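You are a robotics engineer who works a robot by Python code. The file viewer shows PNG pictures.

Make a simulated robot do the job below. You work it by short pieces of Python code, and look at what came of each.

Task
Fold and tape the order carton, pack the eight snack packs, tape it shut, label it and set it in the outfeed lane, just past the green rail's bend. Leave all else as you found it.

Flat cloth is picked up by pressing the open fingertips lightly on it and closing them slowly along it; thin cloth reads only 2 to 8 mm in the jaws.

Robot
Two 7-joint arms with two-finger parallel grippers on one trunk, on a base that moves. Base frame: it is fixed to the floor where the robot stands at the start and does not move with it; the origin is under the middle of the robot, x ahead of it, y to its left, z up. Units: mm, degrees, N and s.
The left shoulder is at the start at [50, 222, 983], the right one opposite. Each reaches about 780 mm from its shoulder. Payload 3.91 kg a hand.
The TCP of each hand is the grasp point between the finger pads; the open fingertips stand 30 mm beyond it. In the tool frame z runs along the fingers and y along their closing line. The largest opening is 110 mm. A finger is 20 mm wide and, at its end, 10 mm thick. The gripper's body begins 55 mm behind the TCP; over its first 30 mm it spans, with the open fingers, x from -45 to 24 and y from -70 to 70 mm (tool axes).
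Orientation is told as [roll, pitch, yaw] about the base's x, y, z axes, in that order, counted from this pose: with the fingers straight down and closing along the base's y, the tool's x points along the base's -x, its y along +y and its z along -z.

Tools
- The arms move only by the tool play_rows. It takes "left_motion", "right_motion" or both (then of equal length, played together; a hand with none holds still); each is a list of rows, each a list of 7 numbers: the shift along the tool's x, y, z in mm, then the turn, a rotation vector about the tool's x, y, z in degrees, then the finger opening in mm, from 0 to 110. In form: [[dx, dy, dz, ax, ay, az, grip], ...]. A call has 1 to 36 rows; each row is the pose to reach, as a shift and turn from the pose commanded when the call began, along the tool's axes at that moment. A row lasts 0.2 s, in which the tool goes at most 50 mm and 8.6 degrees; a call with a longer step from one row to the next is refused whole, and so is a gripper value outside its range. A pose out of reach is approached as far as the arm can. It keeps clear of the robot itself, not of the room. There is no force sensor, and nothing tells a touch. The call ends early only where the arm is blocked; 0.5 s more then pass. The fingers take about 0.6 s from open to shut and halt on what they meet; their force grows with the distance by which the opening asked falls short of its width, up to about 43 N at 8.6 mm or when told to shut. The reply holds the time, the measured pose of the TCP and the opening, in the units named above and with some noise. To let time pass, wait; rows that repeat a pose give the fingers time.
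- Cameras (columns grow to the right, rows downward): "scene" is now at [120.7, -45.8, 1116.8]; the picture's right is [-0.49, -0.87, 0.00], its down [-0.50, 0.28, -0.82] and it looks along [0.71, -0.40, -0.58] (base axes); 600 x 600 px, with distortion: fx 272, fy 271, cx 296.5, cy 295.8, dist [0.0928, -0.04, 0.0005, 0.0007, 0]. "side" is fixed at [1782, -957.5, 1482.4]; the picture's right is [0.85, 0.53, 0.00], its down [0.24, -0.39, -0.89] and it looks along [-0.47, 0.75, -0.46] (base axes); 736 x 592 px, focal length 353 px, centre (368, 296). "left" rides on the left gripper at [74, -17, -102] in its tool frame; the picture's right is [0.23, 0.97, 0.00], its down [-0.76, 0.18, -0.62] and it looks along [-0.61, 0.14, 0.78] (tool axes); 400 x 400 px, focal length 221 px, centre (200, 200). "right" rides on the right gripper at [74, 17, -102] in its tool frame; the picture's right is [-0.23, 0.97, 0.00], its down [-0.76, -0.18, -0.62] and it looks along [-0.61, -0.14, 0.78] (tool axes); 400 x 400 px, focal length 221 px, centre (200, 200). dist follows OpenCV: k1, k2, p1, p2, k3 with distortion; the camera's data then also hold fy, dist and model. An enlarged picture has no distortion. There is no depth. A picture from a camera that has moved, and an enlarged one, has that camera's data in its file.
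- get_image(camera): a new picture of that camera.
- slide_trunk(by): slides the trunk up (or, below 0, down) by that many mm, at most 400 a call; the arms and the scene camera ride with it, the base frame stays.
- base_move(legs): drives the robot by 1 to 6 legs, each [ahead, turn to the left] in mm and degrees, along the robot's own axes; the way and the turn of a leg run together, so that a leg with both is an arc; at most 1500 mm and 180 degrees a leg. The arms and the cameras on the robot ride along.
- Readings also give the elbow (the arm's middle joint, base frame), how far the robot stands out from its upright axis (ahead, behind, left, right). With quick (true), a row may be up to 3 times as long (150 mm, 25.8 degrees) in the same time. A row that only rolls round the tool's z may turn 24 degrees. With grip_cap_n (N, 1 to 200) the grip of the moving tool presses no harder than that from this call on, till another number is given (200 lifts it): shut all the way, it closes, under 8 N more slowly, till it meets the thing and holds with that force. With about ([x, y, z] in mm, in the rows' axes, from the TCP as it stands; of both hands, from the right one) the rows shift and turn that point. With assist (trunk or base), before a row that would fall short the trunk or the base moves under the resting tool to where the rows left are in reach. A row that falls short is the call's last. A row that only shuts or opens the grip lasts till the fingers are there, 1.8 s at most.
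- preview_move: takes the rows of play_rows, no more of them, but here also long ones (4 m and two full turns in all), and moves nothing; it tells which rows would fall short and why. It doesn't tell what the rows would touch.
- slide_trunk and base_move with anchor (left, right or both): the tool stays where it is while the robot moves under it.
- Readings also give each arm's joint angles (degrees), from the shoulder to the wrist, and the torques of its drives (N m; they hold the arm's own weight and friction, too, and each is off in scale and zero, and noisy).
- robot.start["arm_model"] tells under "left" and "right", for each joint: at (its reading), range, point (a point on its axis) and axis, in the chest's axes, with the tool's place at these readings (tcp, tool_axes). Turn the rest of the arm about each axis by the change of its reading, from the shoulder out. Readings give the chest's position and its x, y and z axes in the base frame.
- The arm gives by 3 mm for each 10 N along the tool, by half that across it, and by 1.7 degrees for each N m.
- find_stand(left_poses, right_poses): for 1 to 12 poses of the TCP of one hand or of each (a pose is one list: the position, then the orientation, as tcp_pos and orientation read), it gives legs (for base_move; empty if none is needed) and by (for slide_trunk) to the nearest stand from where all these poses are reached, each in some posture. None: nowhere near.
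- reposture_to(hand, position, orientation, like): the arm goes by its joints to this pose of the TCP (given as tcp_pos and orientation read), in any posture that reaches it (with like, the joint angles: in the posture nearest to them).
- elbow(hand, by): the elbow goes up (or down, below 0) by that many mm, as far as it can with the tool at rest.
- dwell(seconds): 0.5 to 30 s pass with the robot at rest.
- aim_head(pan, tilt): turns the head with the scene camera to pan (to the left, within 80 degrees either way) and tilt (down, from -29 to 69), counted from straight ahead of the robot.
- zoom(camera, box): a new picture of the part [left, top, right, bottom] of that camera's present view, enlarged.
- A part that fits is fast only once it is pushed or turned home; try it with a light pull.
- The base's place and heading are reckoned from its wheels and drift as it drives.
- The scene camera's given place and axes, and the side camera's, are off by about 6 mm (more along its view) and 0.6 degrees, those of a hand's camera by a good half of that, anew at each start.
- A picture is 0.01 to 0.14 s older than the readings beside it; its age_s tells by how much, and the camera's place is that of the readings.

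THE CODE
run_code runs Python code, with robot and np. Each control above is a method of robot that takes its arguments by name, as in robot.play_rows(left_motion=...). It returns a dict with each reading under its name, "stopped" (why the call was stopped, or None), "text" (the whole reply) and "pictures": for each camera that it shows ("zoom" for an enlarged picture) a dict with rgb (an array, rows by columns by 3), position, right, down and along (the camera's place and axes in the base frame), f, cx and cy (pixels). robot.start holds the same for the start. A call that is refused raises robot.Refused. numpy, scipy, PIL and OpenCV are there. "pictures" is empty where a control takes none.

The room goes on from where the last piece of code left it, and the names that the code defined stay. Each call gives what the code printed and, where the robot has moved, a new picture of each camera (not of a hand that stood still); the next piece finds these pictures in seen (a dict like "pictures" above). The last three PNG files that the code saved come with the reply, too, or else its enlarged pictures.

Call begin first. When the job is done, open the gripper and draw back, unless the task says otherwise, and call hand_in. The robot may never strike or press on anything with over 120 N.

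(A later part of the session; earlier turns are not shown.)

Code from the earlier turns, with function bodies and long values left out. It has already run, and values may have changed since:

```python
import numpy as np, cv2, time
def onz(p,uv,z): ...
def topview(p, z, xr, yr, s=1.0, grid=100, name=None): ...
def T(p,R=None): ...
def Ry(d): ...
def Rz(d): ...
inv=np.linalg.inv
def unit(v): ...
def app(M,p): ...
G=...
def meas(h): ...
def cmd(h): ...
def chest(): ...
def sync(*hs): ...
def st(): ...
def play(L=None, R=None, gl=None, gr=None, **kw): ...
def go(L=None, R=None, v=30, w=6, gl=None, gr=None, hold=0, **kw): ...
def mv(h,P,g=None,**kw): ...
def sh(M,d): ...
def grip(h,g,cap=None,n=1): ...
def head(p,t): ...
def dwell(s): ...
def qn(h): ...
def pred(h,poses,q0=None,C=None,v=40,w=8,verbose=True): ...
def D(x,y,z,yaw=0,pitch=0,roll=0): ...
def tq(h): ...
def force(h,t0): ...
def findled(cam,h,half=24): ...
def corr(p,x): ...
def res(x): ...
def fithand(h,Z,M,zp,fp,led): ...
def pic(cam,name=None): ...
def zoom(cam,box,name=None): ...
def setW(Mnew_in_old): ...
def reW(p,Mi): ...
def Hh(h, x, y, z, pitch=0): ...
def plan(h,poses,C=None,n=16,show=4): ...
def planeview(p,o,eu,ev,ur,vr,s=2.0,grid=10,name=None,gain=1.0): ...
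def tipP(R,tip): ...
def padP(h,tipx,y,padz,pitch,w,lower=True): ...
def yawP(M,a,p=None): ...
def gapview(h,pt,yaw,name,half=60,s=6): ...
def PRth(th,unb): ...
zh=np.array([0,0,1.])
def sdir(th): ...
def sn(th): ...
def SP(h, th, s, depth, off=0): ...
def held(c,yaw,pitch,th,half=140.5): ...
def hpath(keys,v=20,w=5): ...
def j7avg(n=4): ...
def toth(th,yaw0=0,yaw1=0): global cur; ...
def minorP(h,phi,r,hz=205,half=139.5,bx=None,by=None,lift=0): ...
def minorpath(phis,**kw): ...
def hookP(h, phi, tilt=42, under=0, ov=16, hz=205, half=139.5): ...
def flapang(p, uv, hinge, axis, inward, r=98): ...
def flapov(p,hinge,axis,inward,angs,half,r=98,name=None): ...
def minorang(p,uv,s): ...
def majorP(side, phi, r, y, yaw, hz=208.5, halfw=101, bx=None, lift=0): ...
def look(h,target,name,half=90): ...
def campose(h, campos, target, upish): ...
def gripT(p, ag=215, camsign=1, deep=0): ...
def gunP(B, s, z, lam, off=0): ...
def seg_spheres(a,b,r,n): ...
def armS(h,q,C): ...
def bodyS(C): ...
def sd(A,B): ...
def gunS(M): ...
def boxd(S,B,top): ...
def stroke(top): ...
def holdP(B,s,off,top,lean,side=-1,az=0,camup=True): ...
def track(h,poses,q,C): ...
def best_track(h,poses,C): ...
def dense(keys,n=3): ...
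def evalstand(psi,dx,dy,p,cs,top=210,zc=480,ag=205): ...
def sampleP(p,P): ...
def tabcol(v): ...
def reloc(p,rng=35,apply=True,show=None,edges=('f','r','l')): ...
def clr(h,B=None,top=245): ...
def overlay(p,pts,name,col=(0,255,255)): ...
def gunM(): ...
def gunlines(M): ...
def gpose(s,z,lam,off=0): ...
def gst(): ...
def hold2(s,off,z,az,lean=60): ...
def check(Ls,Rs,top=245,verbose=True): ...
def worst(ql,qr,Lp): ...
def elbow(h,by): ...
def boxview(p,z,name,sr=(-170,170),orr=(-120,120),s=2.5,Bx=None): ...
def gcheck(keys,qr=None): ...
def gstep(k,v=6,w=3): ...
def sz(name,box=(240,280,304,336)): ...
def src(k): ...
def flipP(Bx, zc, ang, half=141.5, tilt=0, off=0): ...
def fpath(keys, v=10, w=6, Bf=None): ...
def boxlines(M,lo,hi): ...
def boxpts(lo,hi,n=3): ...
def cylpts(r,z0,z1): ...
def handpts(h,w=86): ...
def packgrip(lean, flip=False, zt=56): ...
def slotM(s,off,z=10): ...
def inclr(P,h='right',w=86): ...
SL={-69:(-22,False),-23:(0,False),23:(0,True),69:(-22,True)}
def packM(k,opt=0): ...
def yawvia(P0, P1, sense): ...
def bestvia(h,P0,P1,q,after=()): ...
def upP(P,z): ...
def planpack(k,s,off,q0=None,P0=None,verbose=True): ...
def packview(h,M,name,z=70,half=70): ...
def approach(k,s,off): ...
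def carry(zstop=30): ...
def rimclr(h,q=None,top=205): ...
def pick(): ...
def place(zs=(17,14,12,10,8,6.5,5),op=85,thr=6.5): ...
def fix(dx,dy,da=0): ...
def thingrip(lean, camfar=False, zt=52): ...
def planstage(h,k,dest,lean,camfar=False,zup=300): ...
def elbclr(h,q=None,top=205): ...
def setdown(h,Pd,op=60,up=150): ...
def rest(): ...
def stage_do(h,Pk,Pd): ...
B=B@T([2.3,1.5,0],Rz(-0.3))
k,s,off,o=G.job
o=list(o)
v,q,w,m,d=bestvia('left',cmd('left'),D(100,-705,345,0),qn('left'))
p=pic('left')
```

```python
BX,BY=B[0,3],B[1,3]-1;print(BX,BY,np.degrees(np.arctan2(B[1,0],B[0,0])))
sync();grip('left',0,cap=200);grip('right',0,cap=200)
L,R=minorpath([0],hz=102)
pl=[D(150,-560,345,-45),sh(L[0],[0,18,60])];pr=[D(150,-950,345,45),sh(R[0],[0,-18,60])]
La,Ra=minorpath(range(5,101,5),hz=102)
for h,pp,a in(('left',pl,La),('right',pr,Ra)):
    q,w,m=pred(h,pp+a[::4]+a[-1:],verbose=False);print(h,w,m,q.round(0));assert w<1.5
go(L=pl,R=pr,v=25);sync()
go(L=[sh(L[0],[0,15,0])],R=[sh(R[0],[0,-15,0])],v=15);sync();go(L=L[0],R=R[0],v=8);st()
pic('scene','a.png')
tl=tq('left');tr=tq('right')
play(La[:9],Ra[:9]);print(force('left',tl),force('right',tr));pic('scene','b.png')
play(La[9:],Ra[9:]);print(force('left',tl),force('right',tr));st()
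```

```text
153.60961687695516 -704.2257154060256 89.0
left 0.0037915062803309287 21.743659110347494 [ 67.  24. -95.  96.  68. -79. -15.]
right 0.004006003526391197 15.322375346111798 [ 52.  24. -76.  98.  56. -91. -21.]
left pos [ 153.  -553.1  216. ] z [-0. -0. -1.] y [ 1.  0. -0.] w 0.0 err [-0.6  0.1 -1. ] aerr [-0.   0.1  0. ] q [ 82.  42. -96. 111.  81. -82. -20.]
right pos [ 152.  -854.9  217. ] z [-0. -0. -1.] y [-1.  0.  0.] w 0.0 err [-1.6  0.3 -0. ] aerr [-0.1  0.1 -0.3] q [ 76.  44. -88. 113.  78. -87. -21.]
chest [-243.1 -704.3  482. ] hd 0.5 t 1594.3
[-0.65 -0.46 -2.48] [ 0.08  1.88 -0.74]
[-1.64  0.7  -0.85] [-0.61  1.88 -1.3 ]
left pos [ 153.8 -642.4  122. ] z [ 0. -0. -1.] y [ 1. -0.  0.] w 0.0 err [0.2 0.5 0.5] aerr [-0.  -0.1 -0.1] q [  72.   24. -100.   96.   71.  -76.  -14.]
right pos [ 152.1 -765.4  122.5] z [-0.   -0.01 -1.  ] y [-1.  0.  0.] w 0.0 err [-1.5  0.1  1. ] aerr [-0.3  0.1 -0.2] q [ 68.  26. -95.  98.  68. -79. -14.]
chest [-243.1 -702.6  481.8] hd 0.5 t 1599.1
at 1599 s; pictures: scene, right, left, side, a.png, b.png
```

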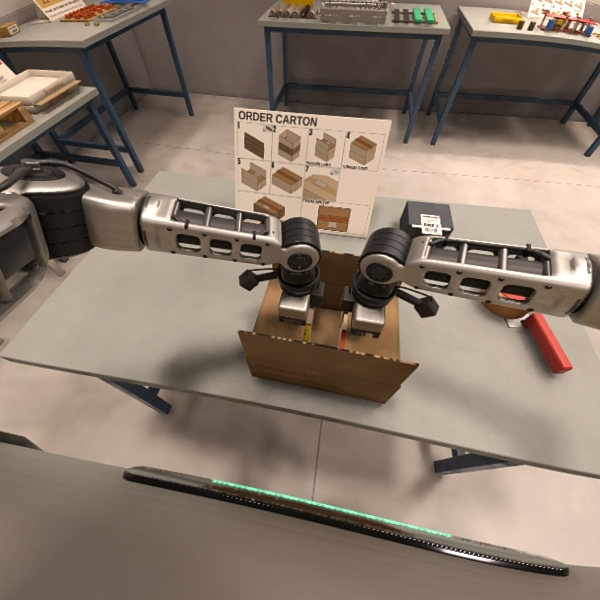

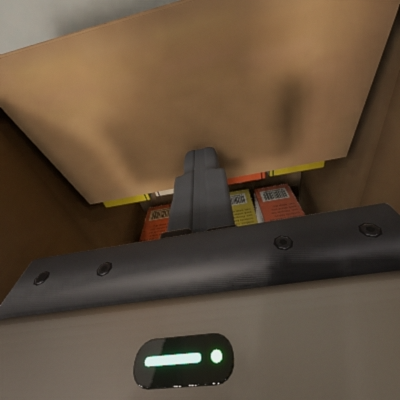

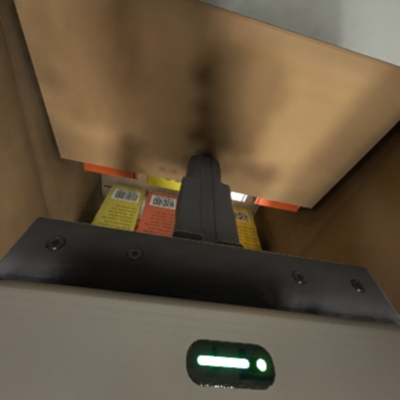

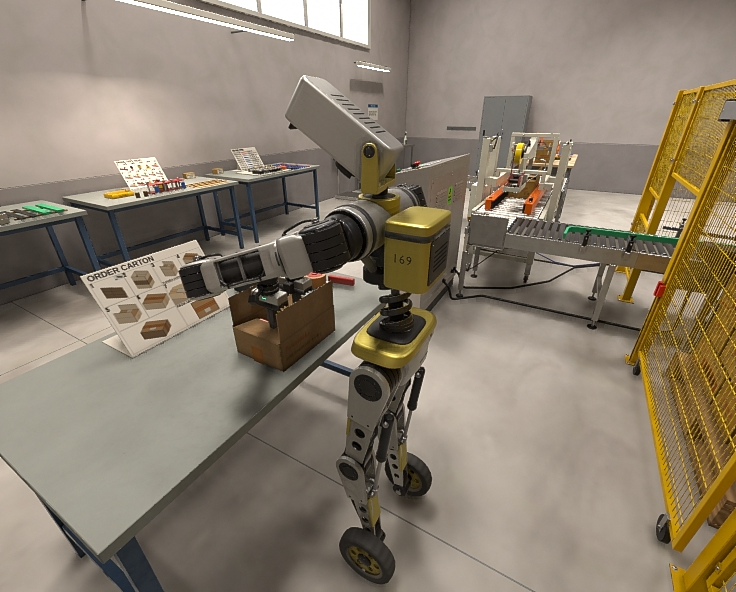

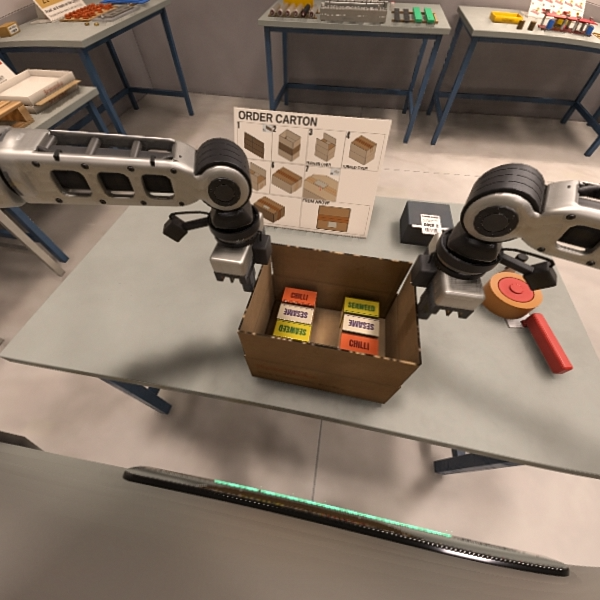

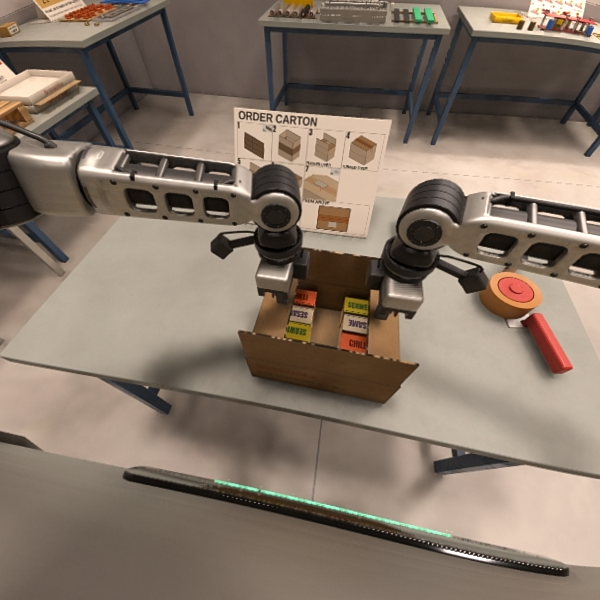

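```python
tl=tq('left');tr=tq('right')
for i in range(4):
    go(L=sh(cmd('left'),[0,0,-1.5]),R=sh(cmd('right'),[0,0,-1.5]));Fl,Fr=force('left',tl),force('right',tr);print(Fl.round(1),Fr.round(1),meas('left')[2,3].round(1))
    if min(Fl[2],Fr[2])<-2.5: break
L,R=minorpath(range(100,40,-5),hz=102,lift=2);play(L,R);sync()
go(L=[sh(cmd('left'),[0,40,50]),D(150,-520,330,-90)],R=[sh(cmd('right'),[0,-40,50]),D(150,-900,330,90)],v=25);dwell(2)
head(0,55);Z=look('scene',app(B,[0,0,130]),'a.png',110)
planeview(Z,app(B,[0,-97,0]),-B[:3,0],zh,(-160,160),(60,220),2.5,20,'b.png');
```

```text
[-0.1 -1.4 -2.6] [ 1.9  1.5 -3.5] 121.9
at 1608 s; pictures: scene, right, left, side, a.png, b.png
```

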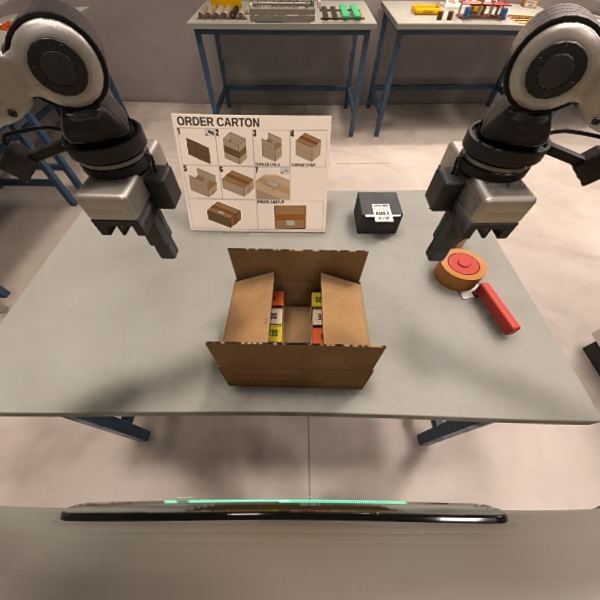

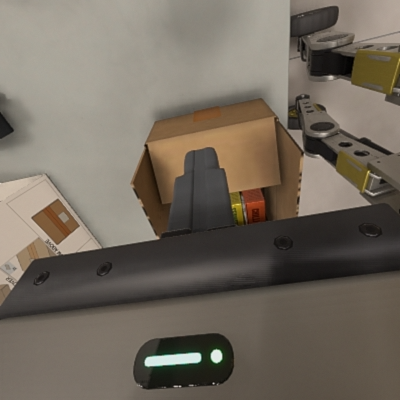

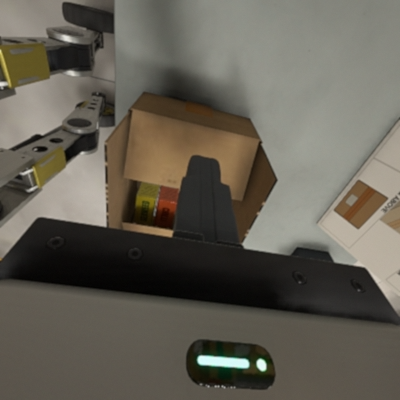

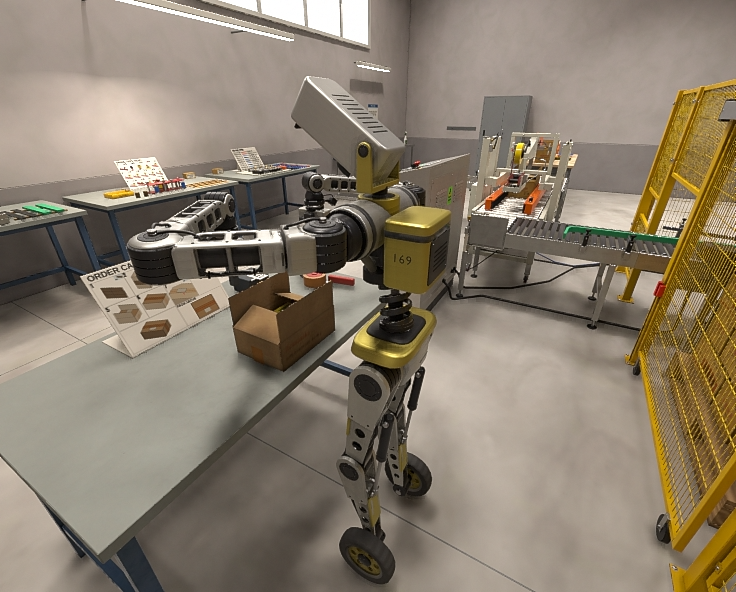

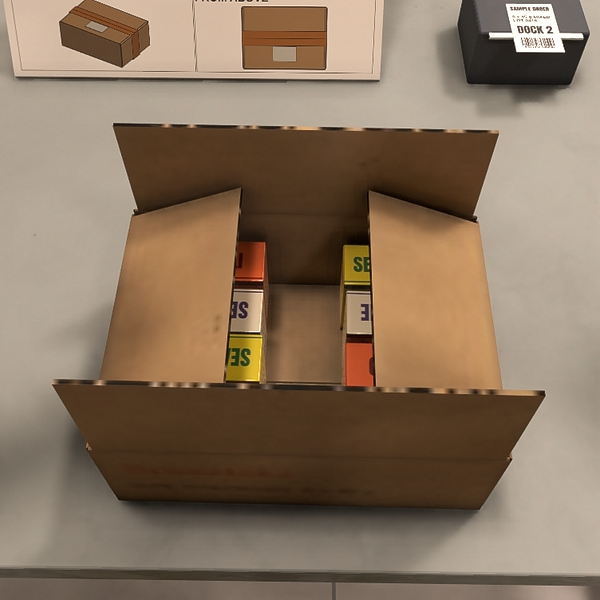

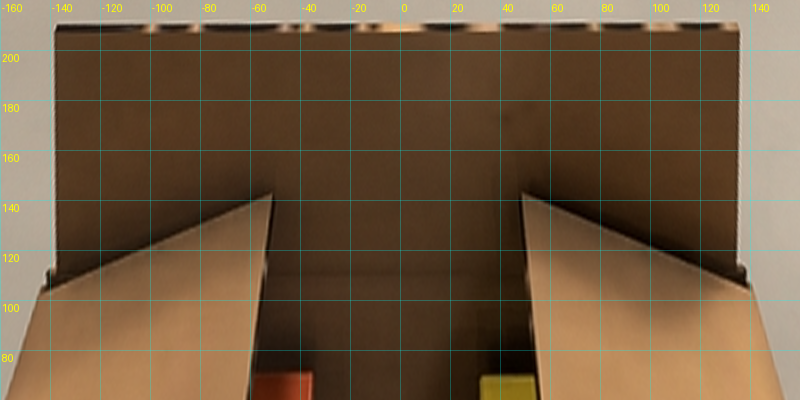

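```python
def BD(s,off,z,yaw=0): return B@T([s,off,z])@T([0,0,0],Rz(-90))@D(0,0,0,yaw)
def majB(side,phi,r,s,yaw,lift=0,hz=105.5,halfw=101):
    p=np.radians(phi);w=r*np.sin(p)-1.5*np.cos(p);z=r*np.cos(p)+1.5*np.sin(p)
    return BD(s,-side*(halfw-(w-9)),hz+z+30+lift,yaw)
print(BD(0,45,132).round(2))
sync()
pl=[BD(120,45,330,-45),BD(0,45,300,0),BD(0,45,185,0)]
q,w,m=pred('left',pl+[BD(0,45,132)]);assert w<1.5
P0=majB(1,0,88,-100,180)
pr=[BD(-220,-60,330,135),sh(P0,[14,0,70]),sh(P0,[14,0,0]),P0]
qr,w,m=pred('right',pr);assert w<1.5
for a in(30,60,90):
    qr,w,m=pred('right',[majB(1,a,88,-100,180)],qr,verbose=False);print(a,w,m,sd(armS('left',q,chest()),armS('right',qr,chest())).round(0))
mv('left',pl,g=110,v=25);sync('left');tl=tq('left')
pic('left','a.png')
for z in (170,160,150,142,137,134):
    mv('left',BD(0,45,z),v=5);print(z,force('left',tl).round(1))
st()
```

```text
[[  -1.      0.02    0.    108.62]
 [   0.02    1.      0.   -702.44]
 [   0.      0.     -1.    132.  ]
 [   0.      0.      0.      1.  ]]
left [ 92.  40. -85. 121.  95. -95.  35.] err 0.0 minmargin 20 elb [  44. -303.  495.]
left [ 88.  16. -87. 108.  89. -93.  90.] err 0.0 minmargin 20 elb [  96. -414.  474.]
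left [ 71.  16. -91. 104.  71. -88.  87.] err 0.0 minmargin 20 elb [  80. -415.  389.]
left [ 64.  15. -93.  99.  64. -85.  84.] err 0.0 minmargin 20 elb [  68. -419.  357.]
right [ 87.  49. -80. 101.  90. -98. -82.] err 0.0 minmargin 17 elb [   19. -1137.   478.]
right [  83.   23.  -78.   77.   81.  -97. -126.] err 0.0 minmargin 17 elb [   89. -1022.   452.]
right [  72.   22.  -74.   75.   71.  -94. -128.] err 0.0 minmargin 17 elb [   81. -1016.   401.]
right [  71.   24.  -74.   80.   72.  -94. -126.] err 0.0 minmargin 17 elb [   77. -1025.   399.]
30 0.0024398782878769327 20.478313873805973 28.0
60 0.0014385953797357532 21.027042849713553 9.0
90 0.0009851125007709818 22.8312309128806 -19.0
170 [-0.1 -1.3 -2. ]
160 [ 1.2 -3.1 -5.6]
150 [ 0.8 -3.5 -8.5]
142 [ 0.  -3.4 -7.2]
137 [ 0.  -2.7 -5.7]
134 [-0.1 -3.3 -8.3]
left pos [ 109.9 -701.2  136.6] z [-0.   -0.01 -1.  ] y [ 0.01  1.   -0.01] w 109.7 err [1.3 1.3 2.6] aerr [-0.3  0.1  0.2] q [  76.   14. -105.  100.   73.  -75.   89.]
right pos [ 150.6 -899.3  329.8] z [ 0.  0. -1.] y [-1.   -0.01 -0.  ] w 0.0 err [ 1.2 -0.3  0.2] aerr [0. 0. 0.] q [ 88.  53. -80. 116.  92. -98. -26.]
chest [-243.  -703.5  484. ] hd 0.5 t 1616.3
at 1616 s; pictures: scene, left, side, a.png
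```

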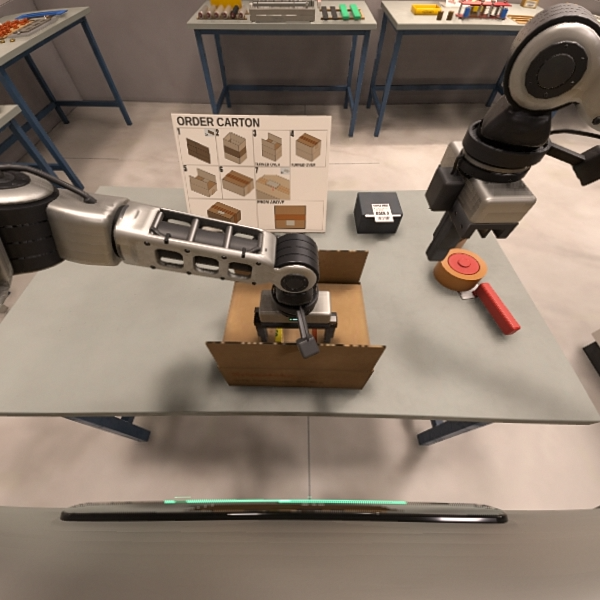

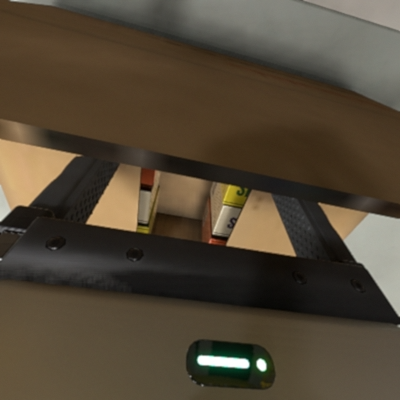

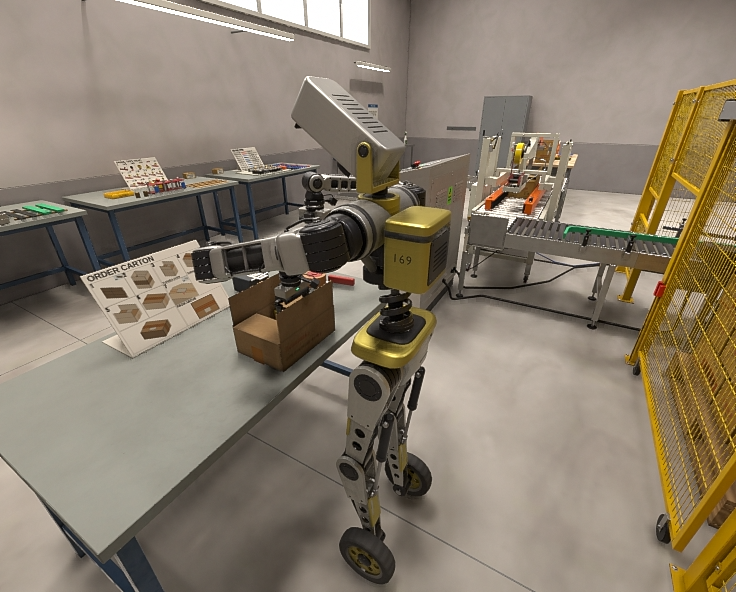

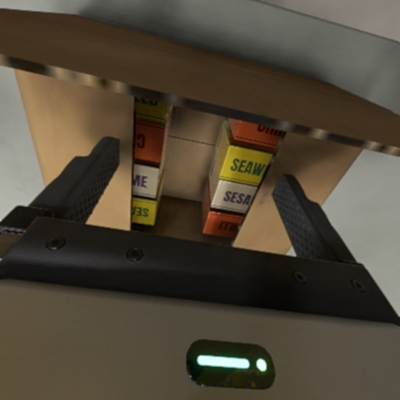

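```python
mv('left',BD(0,45,130.5),v=4)
def majT(side,phi,r,s,yaw,tilt,**kw):
    P=majB(side,phi,r,s,yaw,**kw);tip=P[:3,3]+30*P[:3,2];R=B[:3,:3]@Ry(tilt)@B[:3,:3].T@P[:3,:3]
    return T(tip-30*R[:,2]+[0,0,10*abs(np.sin(np.radians(tilt)))*np.sin(np.radians(phi))],R)
sR=-100;tl_=-22
P0=majT(1,0,88,sR,180,tl_);print(P0[:3,2])
pr=[BD(-220,-60,330,135),sh(P0,[14,0,70]),sh(P0,[14,0,0]),P0]
qr,w,m=pred('right',pr);assert w<1.5
for a in(30,60,90):
    qr,w,m=pred('right',[majT(1,a,88,sR,180,tl_)],qr,verbose=False);print(a,w,m,sd(armS('left',qn('left'),chest()),armS('right',qr,chest())).round(0))
sync('right');mv('right',pr[:2],v=25);sync('right');mv('right',pr[2:],v=12);tr=tq('right');pic('scene','a.png')
mv('right',[majT(1,a,88,sR,180,tl_) for a in range(4,41,4)]);print(force('right',tr));st()
```

```text
[ 0.01  0.37 -0.93]
right [ 88.  50. -81. 101.  90. -98. -82.] err 0.0 minmargin 17 elb [   19. -1137.   481.]
right [  69.   32.  -61.   82.   85.  -89. -134.] err 0.0 minmargin 17 elb [   59. -1066.   402.]
right [  61.   31.  -60.   79.   80.  -83. -138.] err 0.0 minmargin 17 elb [   47. -1061.   366.]
right [  60.   33.  -60.   84.   79.  -83. -136.] err 0.0 minmargin 17 elb [   40. -1069.   362.]
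30 0.0018008241374984804 31.937790501637494 56.0
60 0.0014222650283692397 34.05103207799945 35.0
90 0.0007200579573218668 38.21370074853775 13.0
[-5.49  0.31 -2.46]
left pos [ 108.3 -701.8  131.6] z [-0.   -0.01 -1.  ] y [ 0.02  1.   -0.01] w 109.8 err [-0.3  0.6  1.1] aerr [-0.3  0.2  0. ] q [  76.   14. -106.  100.   73.  -74.   89.]
right pos [ 209.8 -815.7  205.1] z [ 0.01  0.38 -0.93] y [-0.01 -0.93 -0.38] w 0.0 err [ 3.6 -0.3  1. ] aerr [ 0.3 -0.6  0.2] q [  68.   43.  -79.   99.   86.  -69. -127.]
chest [-242.  -703.9  482.2] hd 0.5 t 1626.0
at 1626 s; pictures: scene, right, left, side, a.png
```

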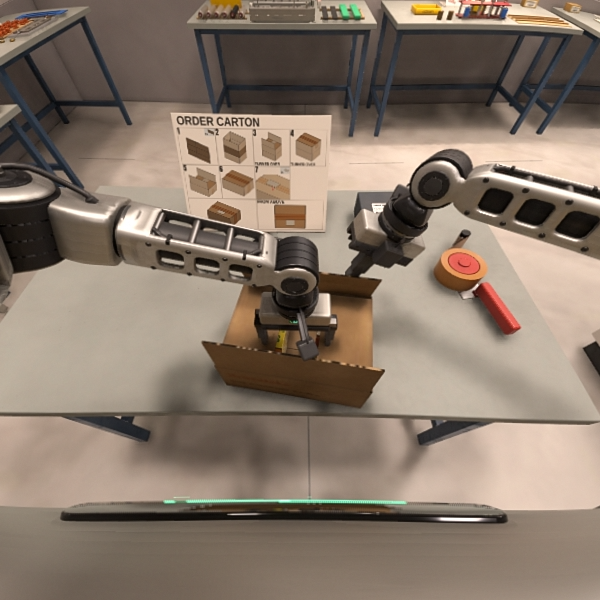

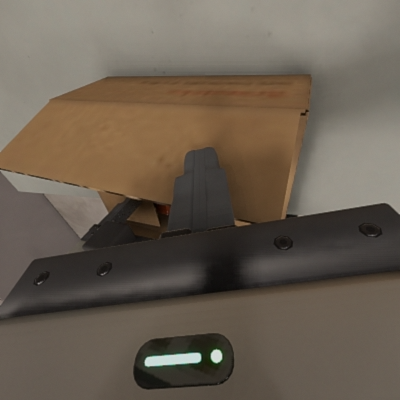

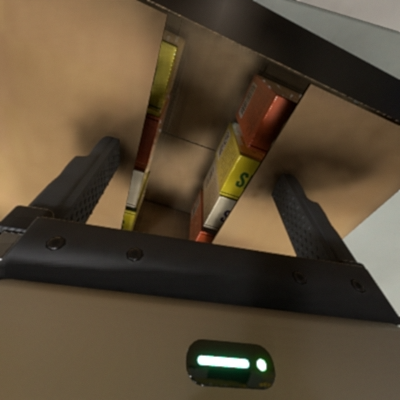

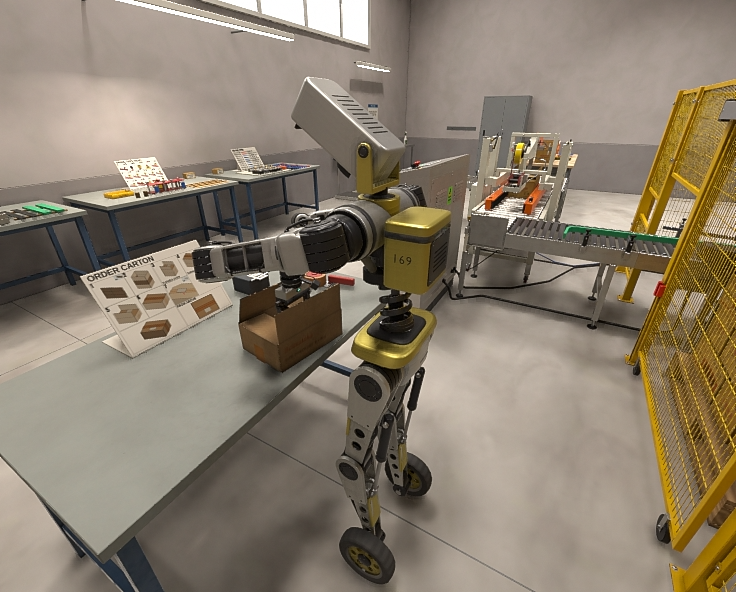

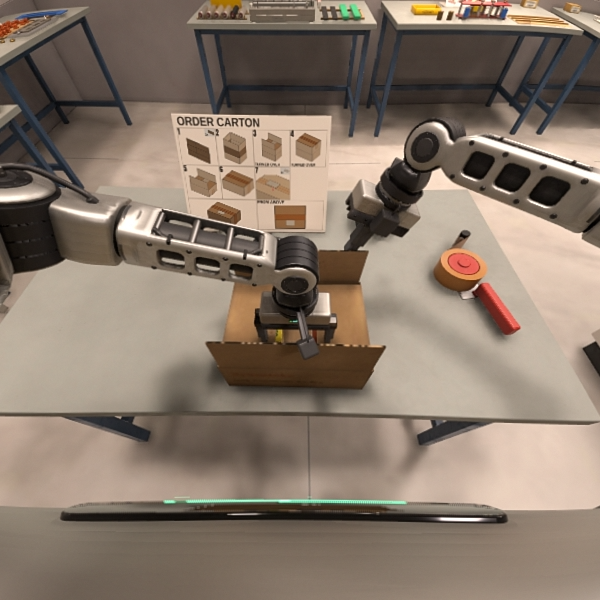

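```python
Z=look('scene',app(B,[0,30,110]),'a.png',115);G.Z=Z
topview(Z,205,(-20,280),(-900,-520),2.4,grid=20,name='b.png');topview(Z,0,(-20,280),(-900,-520),2.4,grid=20,name='c.png');
```

```text
at 1626 s; pictures: a.png, b.png, c.png
```

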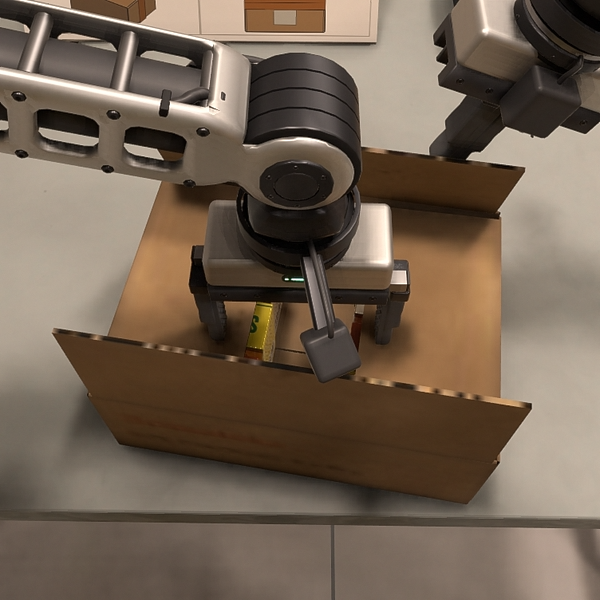

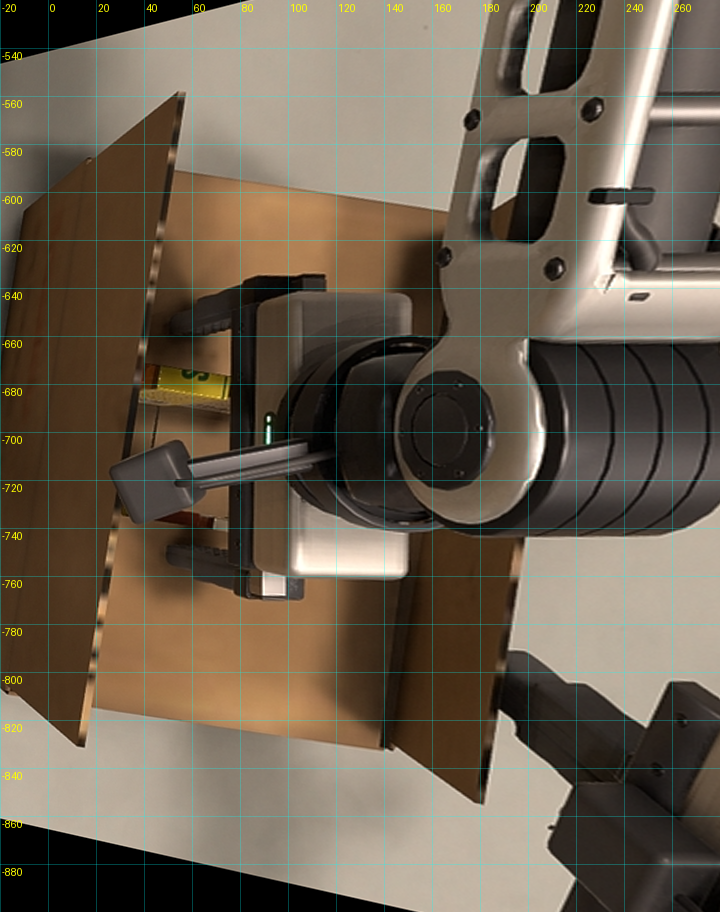

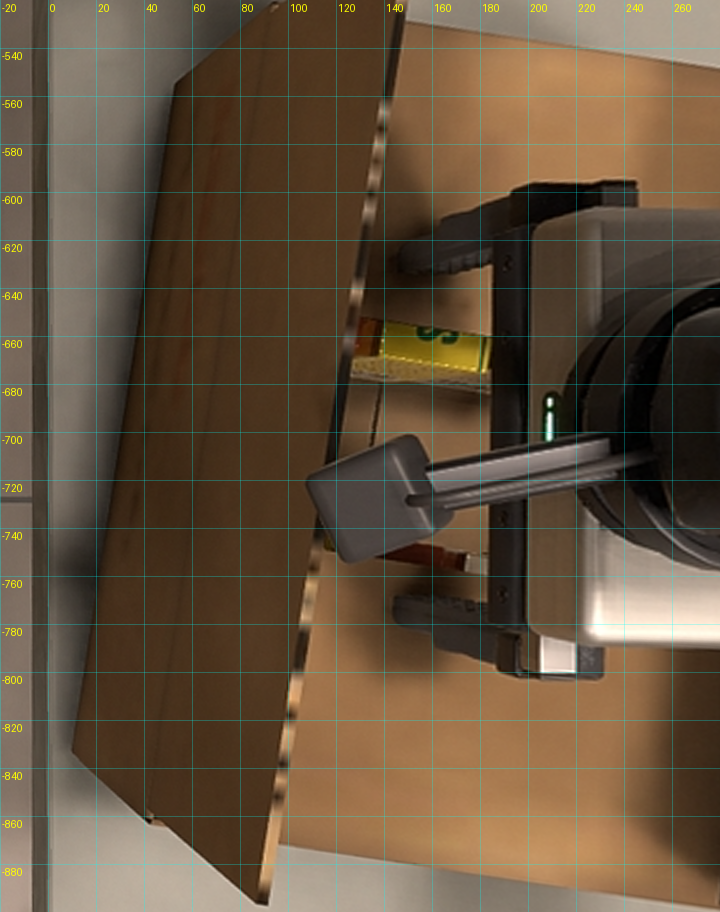

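```python
B=T([132.3,-711,0],Rz(81.2));print(app(inv(B),meas('left')[:3,3]),app(inv(B),meas('right')[:3,3]+30*meas('right')[:3,2]))
mv('right',sh(cmd('right'),[14,0,3]),v=5);sync('right')
tl=tq('left')
for i in range(14):
    mv('left',sh(cmd('left'),[0,0,-1.5]),v=4);F=force('left',tl)
    if F[2]<-13: break
print(i,F.round(1),meas('left')[:3,3].round(1))
sR=-65;tl_=-25
for a in(20,50,70,90):
    qr,w,m=pred('right',[majT(1,a,88,sR,180,tl_)],verbose=False);print(a,w,m,sd(armS('left',qn('left'),chest()),armS('right',qr,chest())).round(0))
P0=majT(1,8,88,sR,180,tl_);mv('right',[sh(P0,[6,0,0]),P0],v=10);tr=tq('right')
for a in(16,24,32,40):
    mv('right',[majT(1,x,88,sR,180,tl_) for x in(a-4,a)]);F=force('right',tr);print(a,F.round(1))
    if np.linalg.norm(F)>9: break
Z=look('scene',app(B,[0,30,110]),'a.png',115);topview(Z,0,(-20,280),(-900,-520),2.4,grid=20,name='c.png');
```

```text
[  5.39  25.09 131.6 ] [-80.34 -91.34 177.35]
11 [  1.3  -5.2 -15.8] [ 108.6 -701.9  120.1]
20 0.0014731717378672698 40.73410421025653 33.0
50 0.011378962552208525 33.492445926389664 10.0
70 0.006627164878850459 32.27317164799241 5.0
90 0.012434596253376931 34.226965413319974 -15.0
16 [-2.6 -0.5  0.4]
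24 [-4.   0.8  0.4]
32 [-4.8  0.3  0.2]
40 [-5.5  0.4 -0.1]
at 1636 s; pictures: scene, right, left, side, a.png, c.png
```

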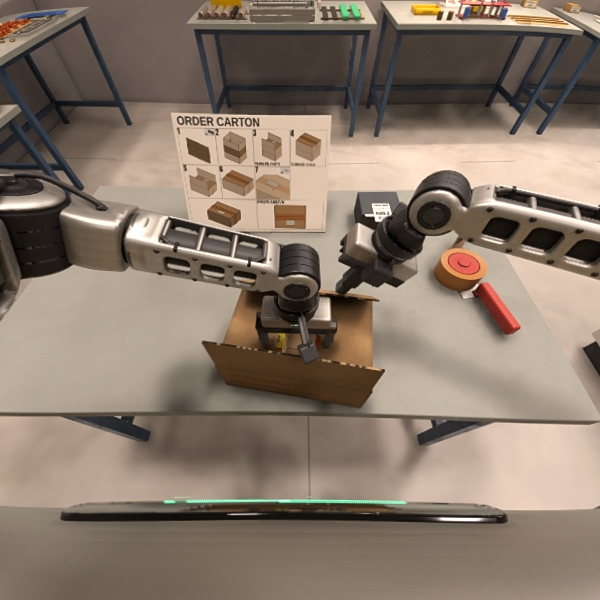

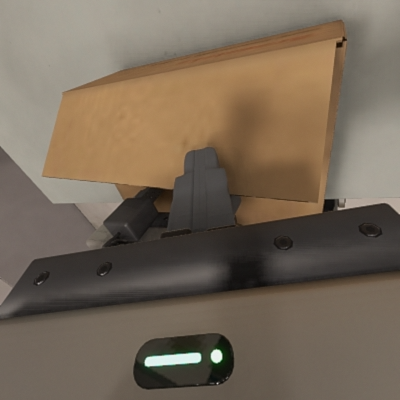

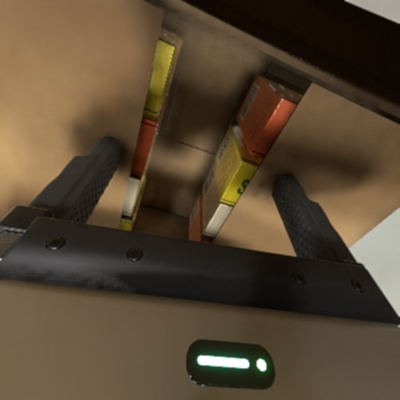

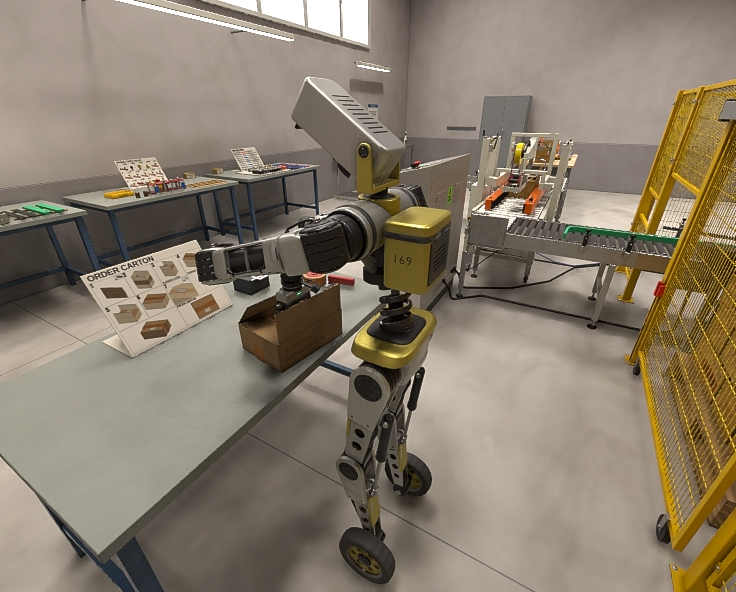

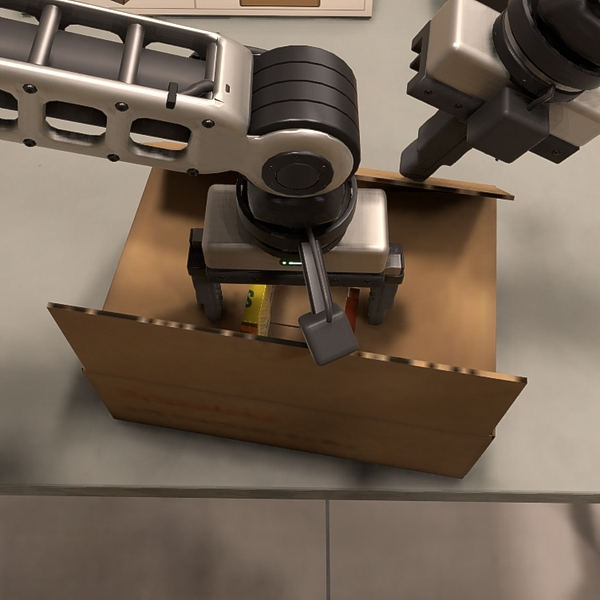

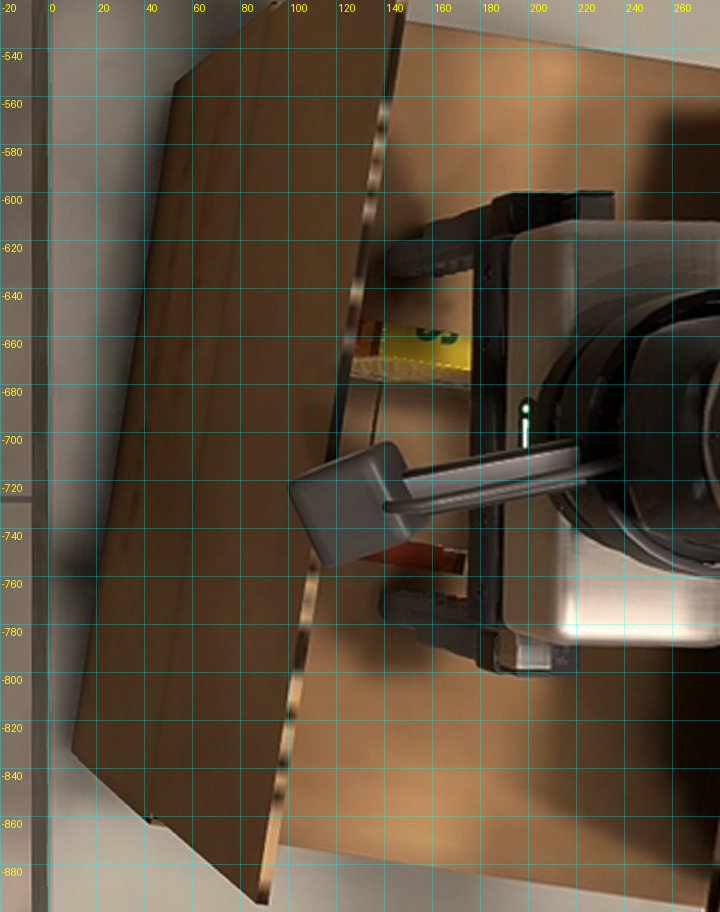

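```python
for a in(48,56,62):
    mv('right',[majT(1,x,88,sR,180,tl_) for x in(a-3,a)]);F=force('right',tr);print(a,F.round(1))
pic('scene','a.png')
mv('left',sh(cmd('left'),[0,0,15]),v=4);sync('left')
mv('left',sh(cmd('left'),[0,0,40]),v=8);pic('left','b.png')
mv('left',[sh(cmd('left'),[0,10,75]),BD(130,40,300,-20)],v=20)
for a in(70,78,84,87):
    mv('right',[majT(1,x,88,sR,180,tl_) for x in(a-3,a)]);F=force('right',tr);print(a,F.round(1))
t1=tq('right')
for i in range(10):
    mv('right',sh(cmd('right'),[0,0,-1.5]),v=4);F=force('right',t1);print(F.round(1),(meas('right')[:3,3]+30*meas('right')[:3,2])[2].round(1))
    if F[2]<-5: break
Z=look('scene',app(B,[0,30,110]),'c.png',115);
```

```text
48 [-7.2 -0.1  0.5]
56 [-6.1 -0.1 -1.7]
62 [-6.2 -0.9 -1.9]
70 [ 0.   3.4 -5.9]
78 [-3.2  1.3 -3.3]
84 [-1.7  3.1 -4.7]
87 [-3.4  0.1 -3.3]
[ 1.4  1.5 -2.1] 115.4
[ 1.8  1.4 -2.4] 114.7
[ 1.5  1.4 -1.8] 113.9
[ 1.3  2.  -3.2] 112.4
[ 3.8  4.9 -9.2] 112.1
at 1649 s; pictures: scene, right, left, side, a.png, b.png, c.png
```

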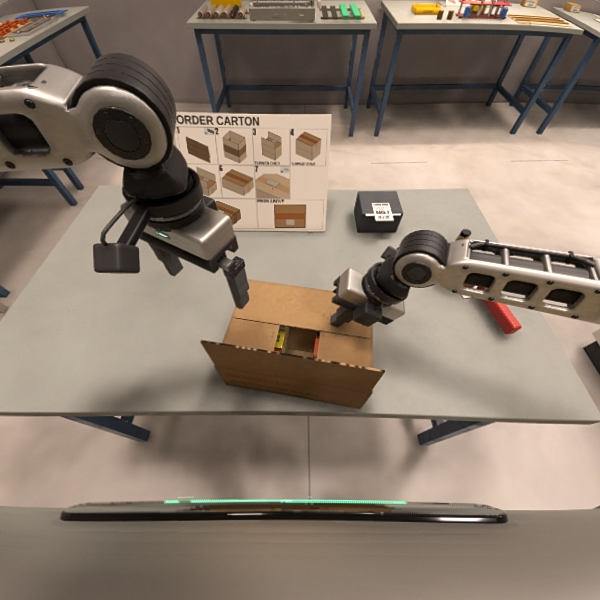

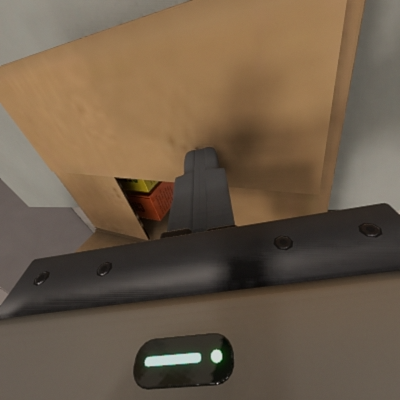

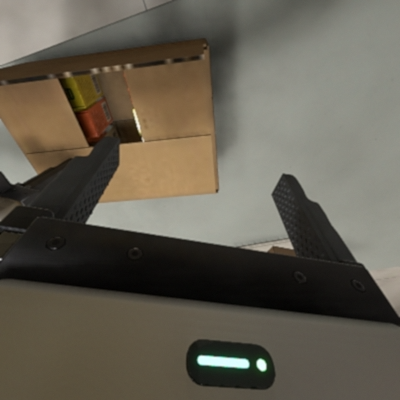

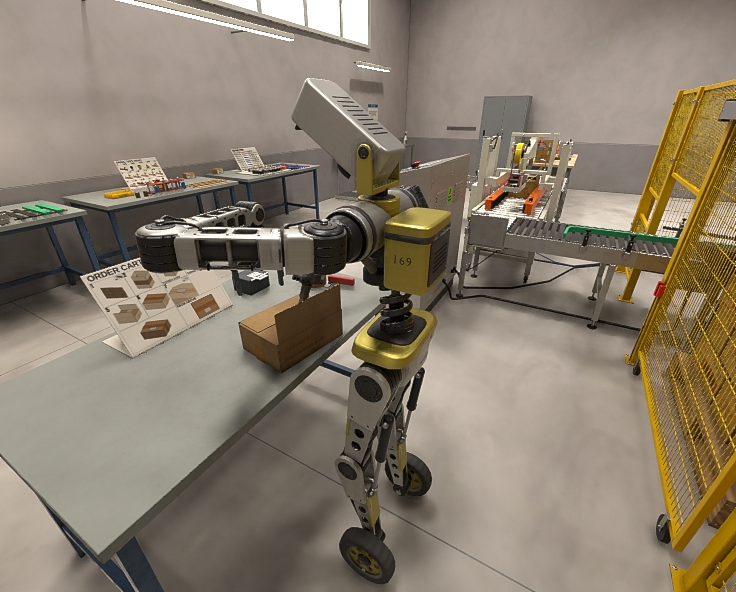

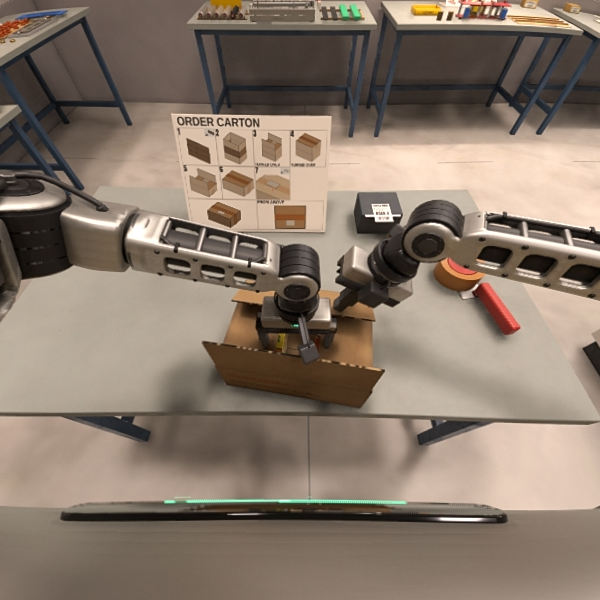

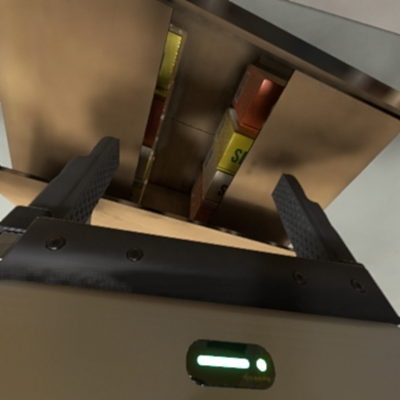

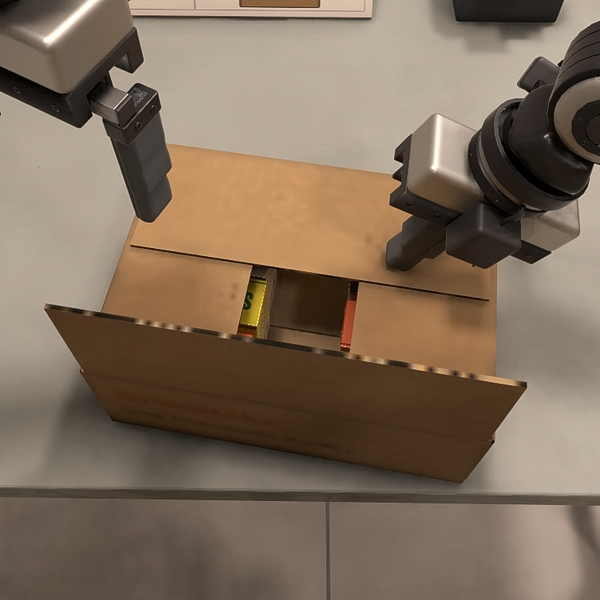

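```python
Z=look('scene',app(B,[0,30,110]),None,115)
a_,b_=onz(Z,(112,421),0),onz(Z,(463,483),0);print(a_,b_)
d_=unit(a_-b_);yaw=np.degrees(np.arctan2(d_[1],d_[0]));c_=(a_+b_)/2+102.5*np.array([d_[1],-d_[0],0]);B=T([c_[0],c_[1]-1.5,0],Rz(yaw));print(B[:3,3],yaw)
mv('right',sh(cmd('right'),[0,0,-2]),v=4);print(force('right',t1))
sL=15;tL=25
qr=qn('right');P0=majT(-1,0,88,sL,0,tL);pl=[BD(90,120,300,0),sh(P0,B[:3,1]*14+[0,0,50]),sh(P0,B[:3,1]*14),P0]
ql,w,m=pred('left',pl);assert w<1.5
for a in(30,60,90):
    ql,w,m=pred('left',[majT(-1,a,88,sL,0,tL)],ql,verbose=False);print(a,w,m,sd(armS('left',ql,chest()),armS('right',qr,chest())).round(0))
sync('left');mv('left',pl[:2],g=0,v=25);grip('left',0);sync('left');mv('left',pl[2:],v=12);tl=tq('left')
for a in(10,20,30,40):
    mv('left',[majT(-1,x,88,sL,0,tL) for x in(a-5,a)]);F=force('left',tl);print(a,F.round(1))
Z=look('scene',app(B,[0,30,110]),'c.png',115);
```

```text
[  51.82 -554.02    0.  ] [   7.58 -833.39    0.  ]
[ 130.94 -711.24    0.  ] 81.00098742926747
[  3.91   5.17 -10.67]
left [ 95.  37. -92. 137.  94. -88.  90.] err 0.0 minmargin 7 elb [  53. -316.  500.]
left [ 77.  42. -86. 139.  81. -69.  87.] err 0.0 minmargin 5 elb [  34. -297.  426.]
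left [ 70.  42. -92. 136.  71. -65.  84.] err 0.0 minmargin 5 elb [  25. -296.  399.]
left [ 71.  41. -91. 133.  73. -65.  82.] err 0.0 minmargin 5 elb [  28. -299.  401.]
30 0.0005738023164632758 15.555649993498207 77.0
60 0.0014758260574972858 25.180418476754312 51.0
90 0.0017061983232911813 33.461874812906586 39.0
10 [3.8 0.3 1.6]
20 [ 6.9 -2.3 -1.9]
30 [ 7.5 -1.6 -1.7]
40 [7.2 0.  1.3]
at 1657 s; pictures: scene, left, side, c.png
```

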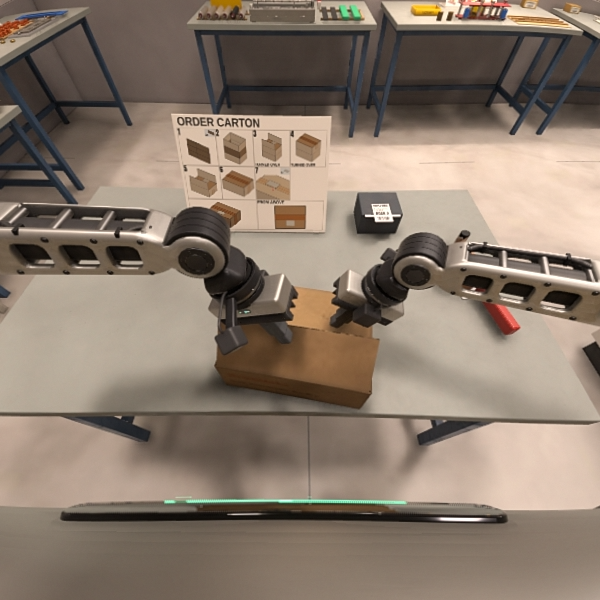

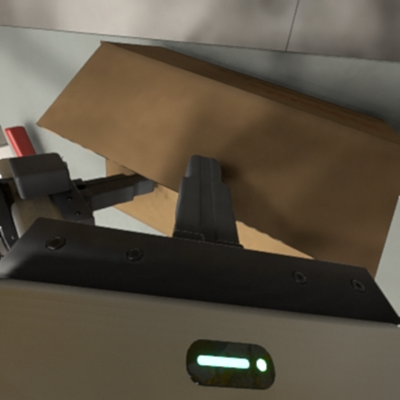

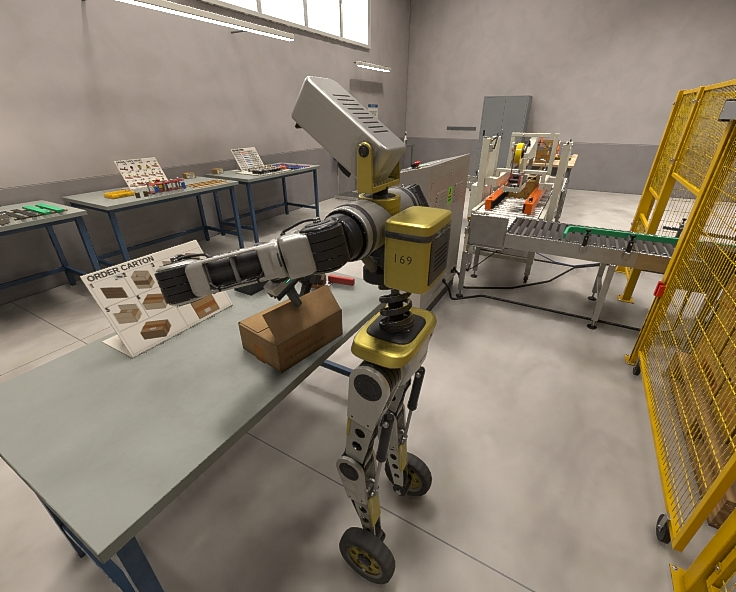

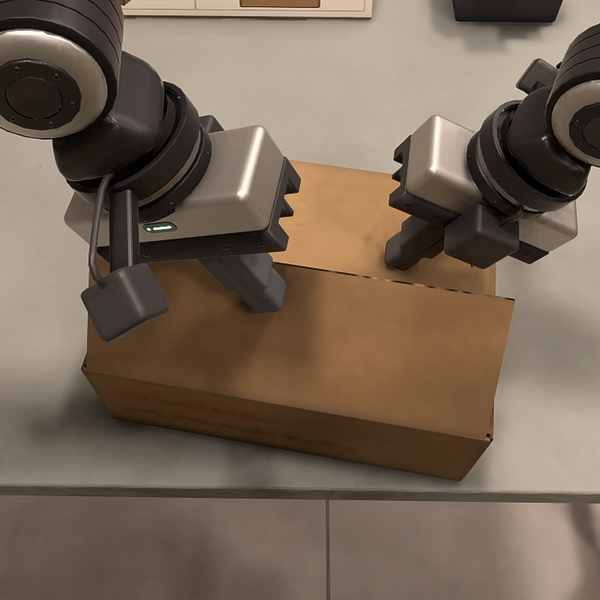

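```python
for a in(50,60,70,80,87):
    mv('left',[majT(-1,x,88,sL,0,tL) for x in(a-4,a)]);F=force('left',tl);print(a,F.round(1))
t1=tq('left')
for i in range(10):
    mv('left',sh(cmd('left'),[0,0,-1.5]),v=4);F=force('left',t1);print(F.round(1),(meas('left')[:3,3]+30*meas('left')[:3,2])[2].round(1))
    if F[2]<-5: break
dwell(10)
Z=look('scene',app(B,[0,30,110]),'c.png',115);boxview(pic('left'),108,'a.png');
```

```text
50 [6.9 1.2 1.1]
60 [6.7 0.1 1.4]
70 [ 6.6 -1.5 -1.5]
80 [ 5.9 -2.  -1.2]
87 [ 2.   2.2 -0.4]
[ 2.9 -2.3  0.4] 117.6
[ 0.8 -3.  -0. ] 115.4
[ 0.9 -2.9  0.3] 113.3
[ 1.3 -3.1 -1.4] 113.0
[ 2.7 -5.3 -6.7] 111.9
at 1674 s; pictures: scene, left, side, c.png, a.png
```

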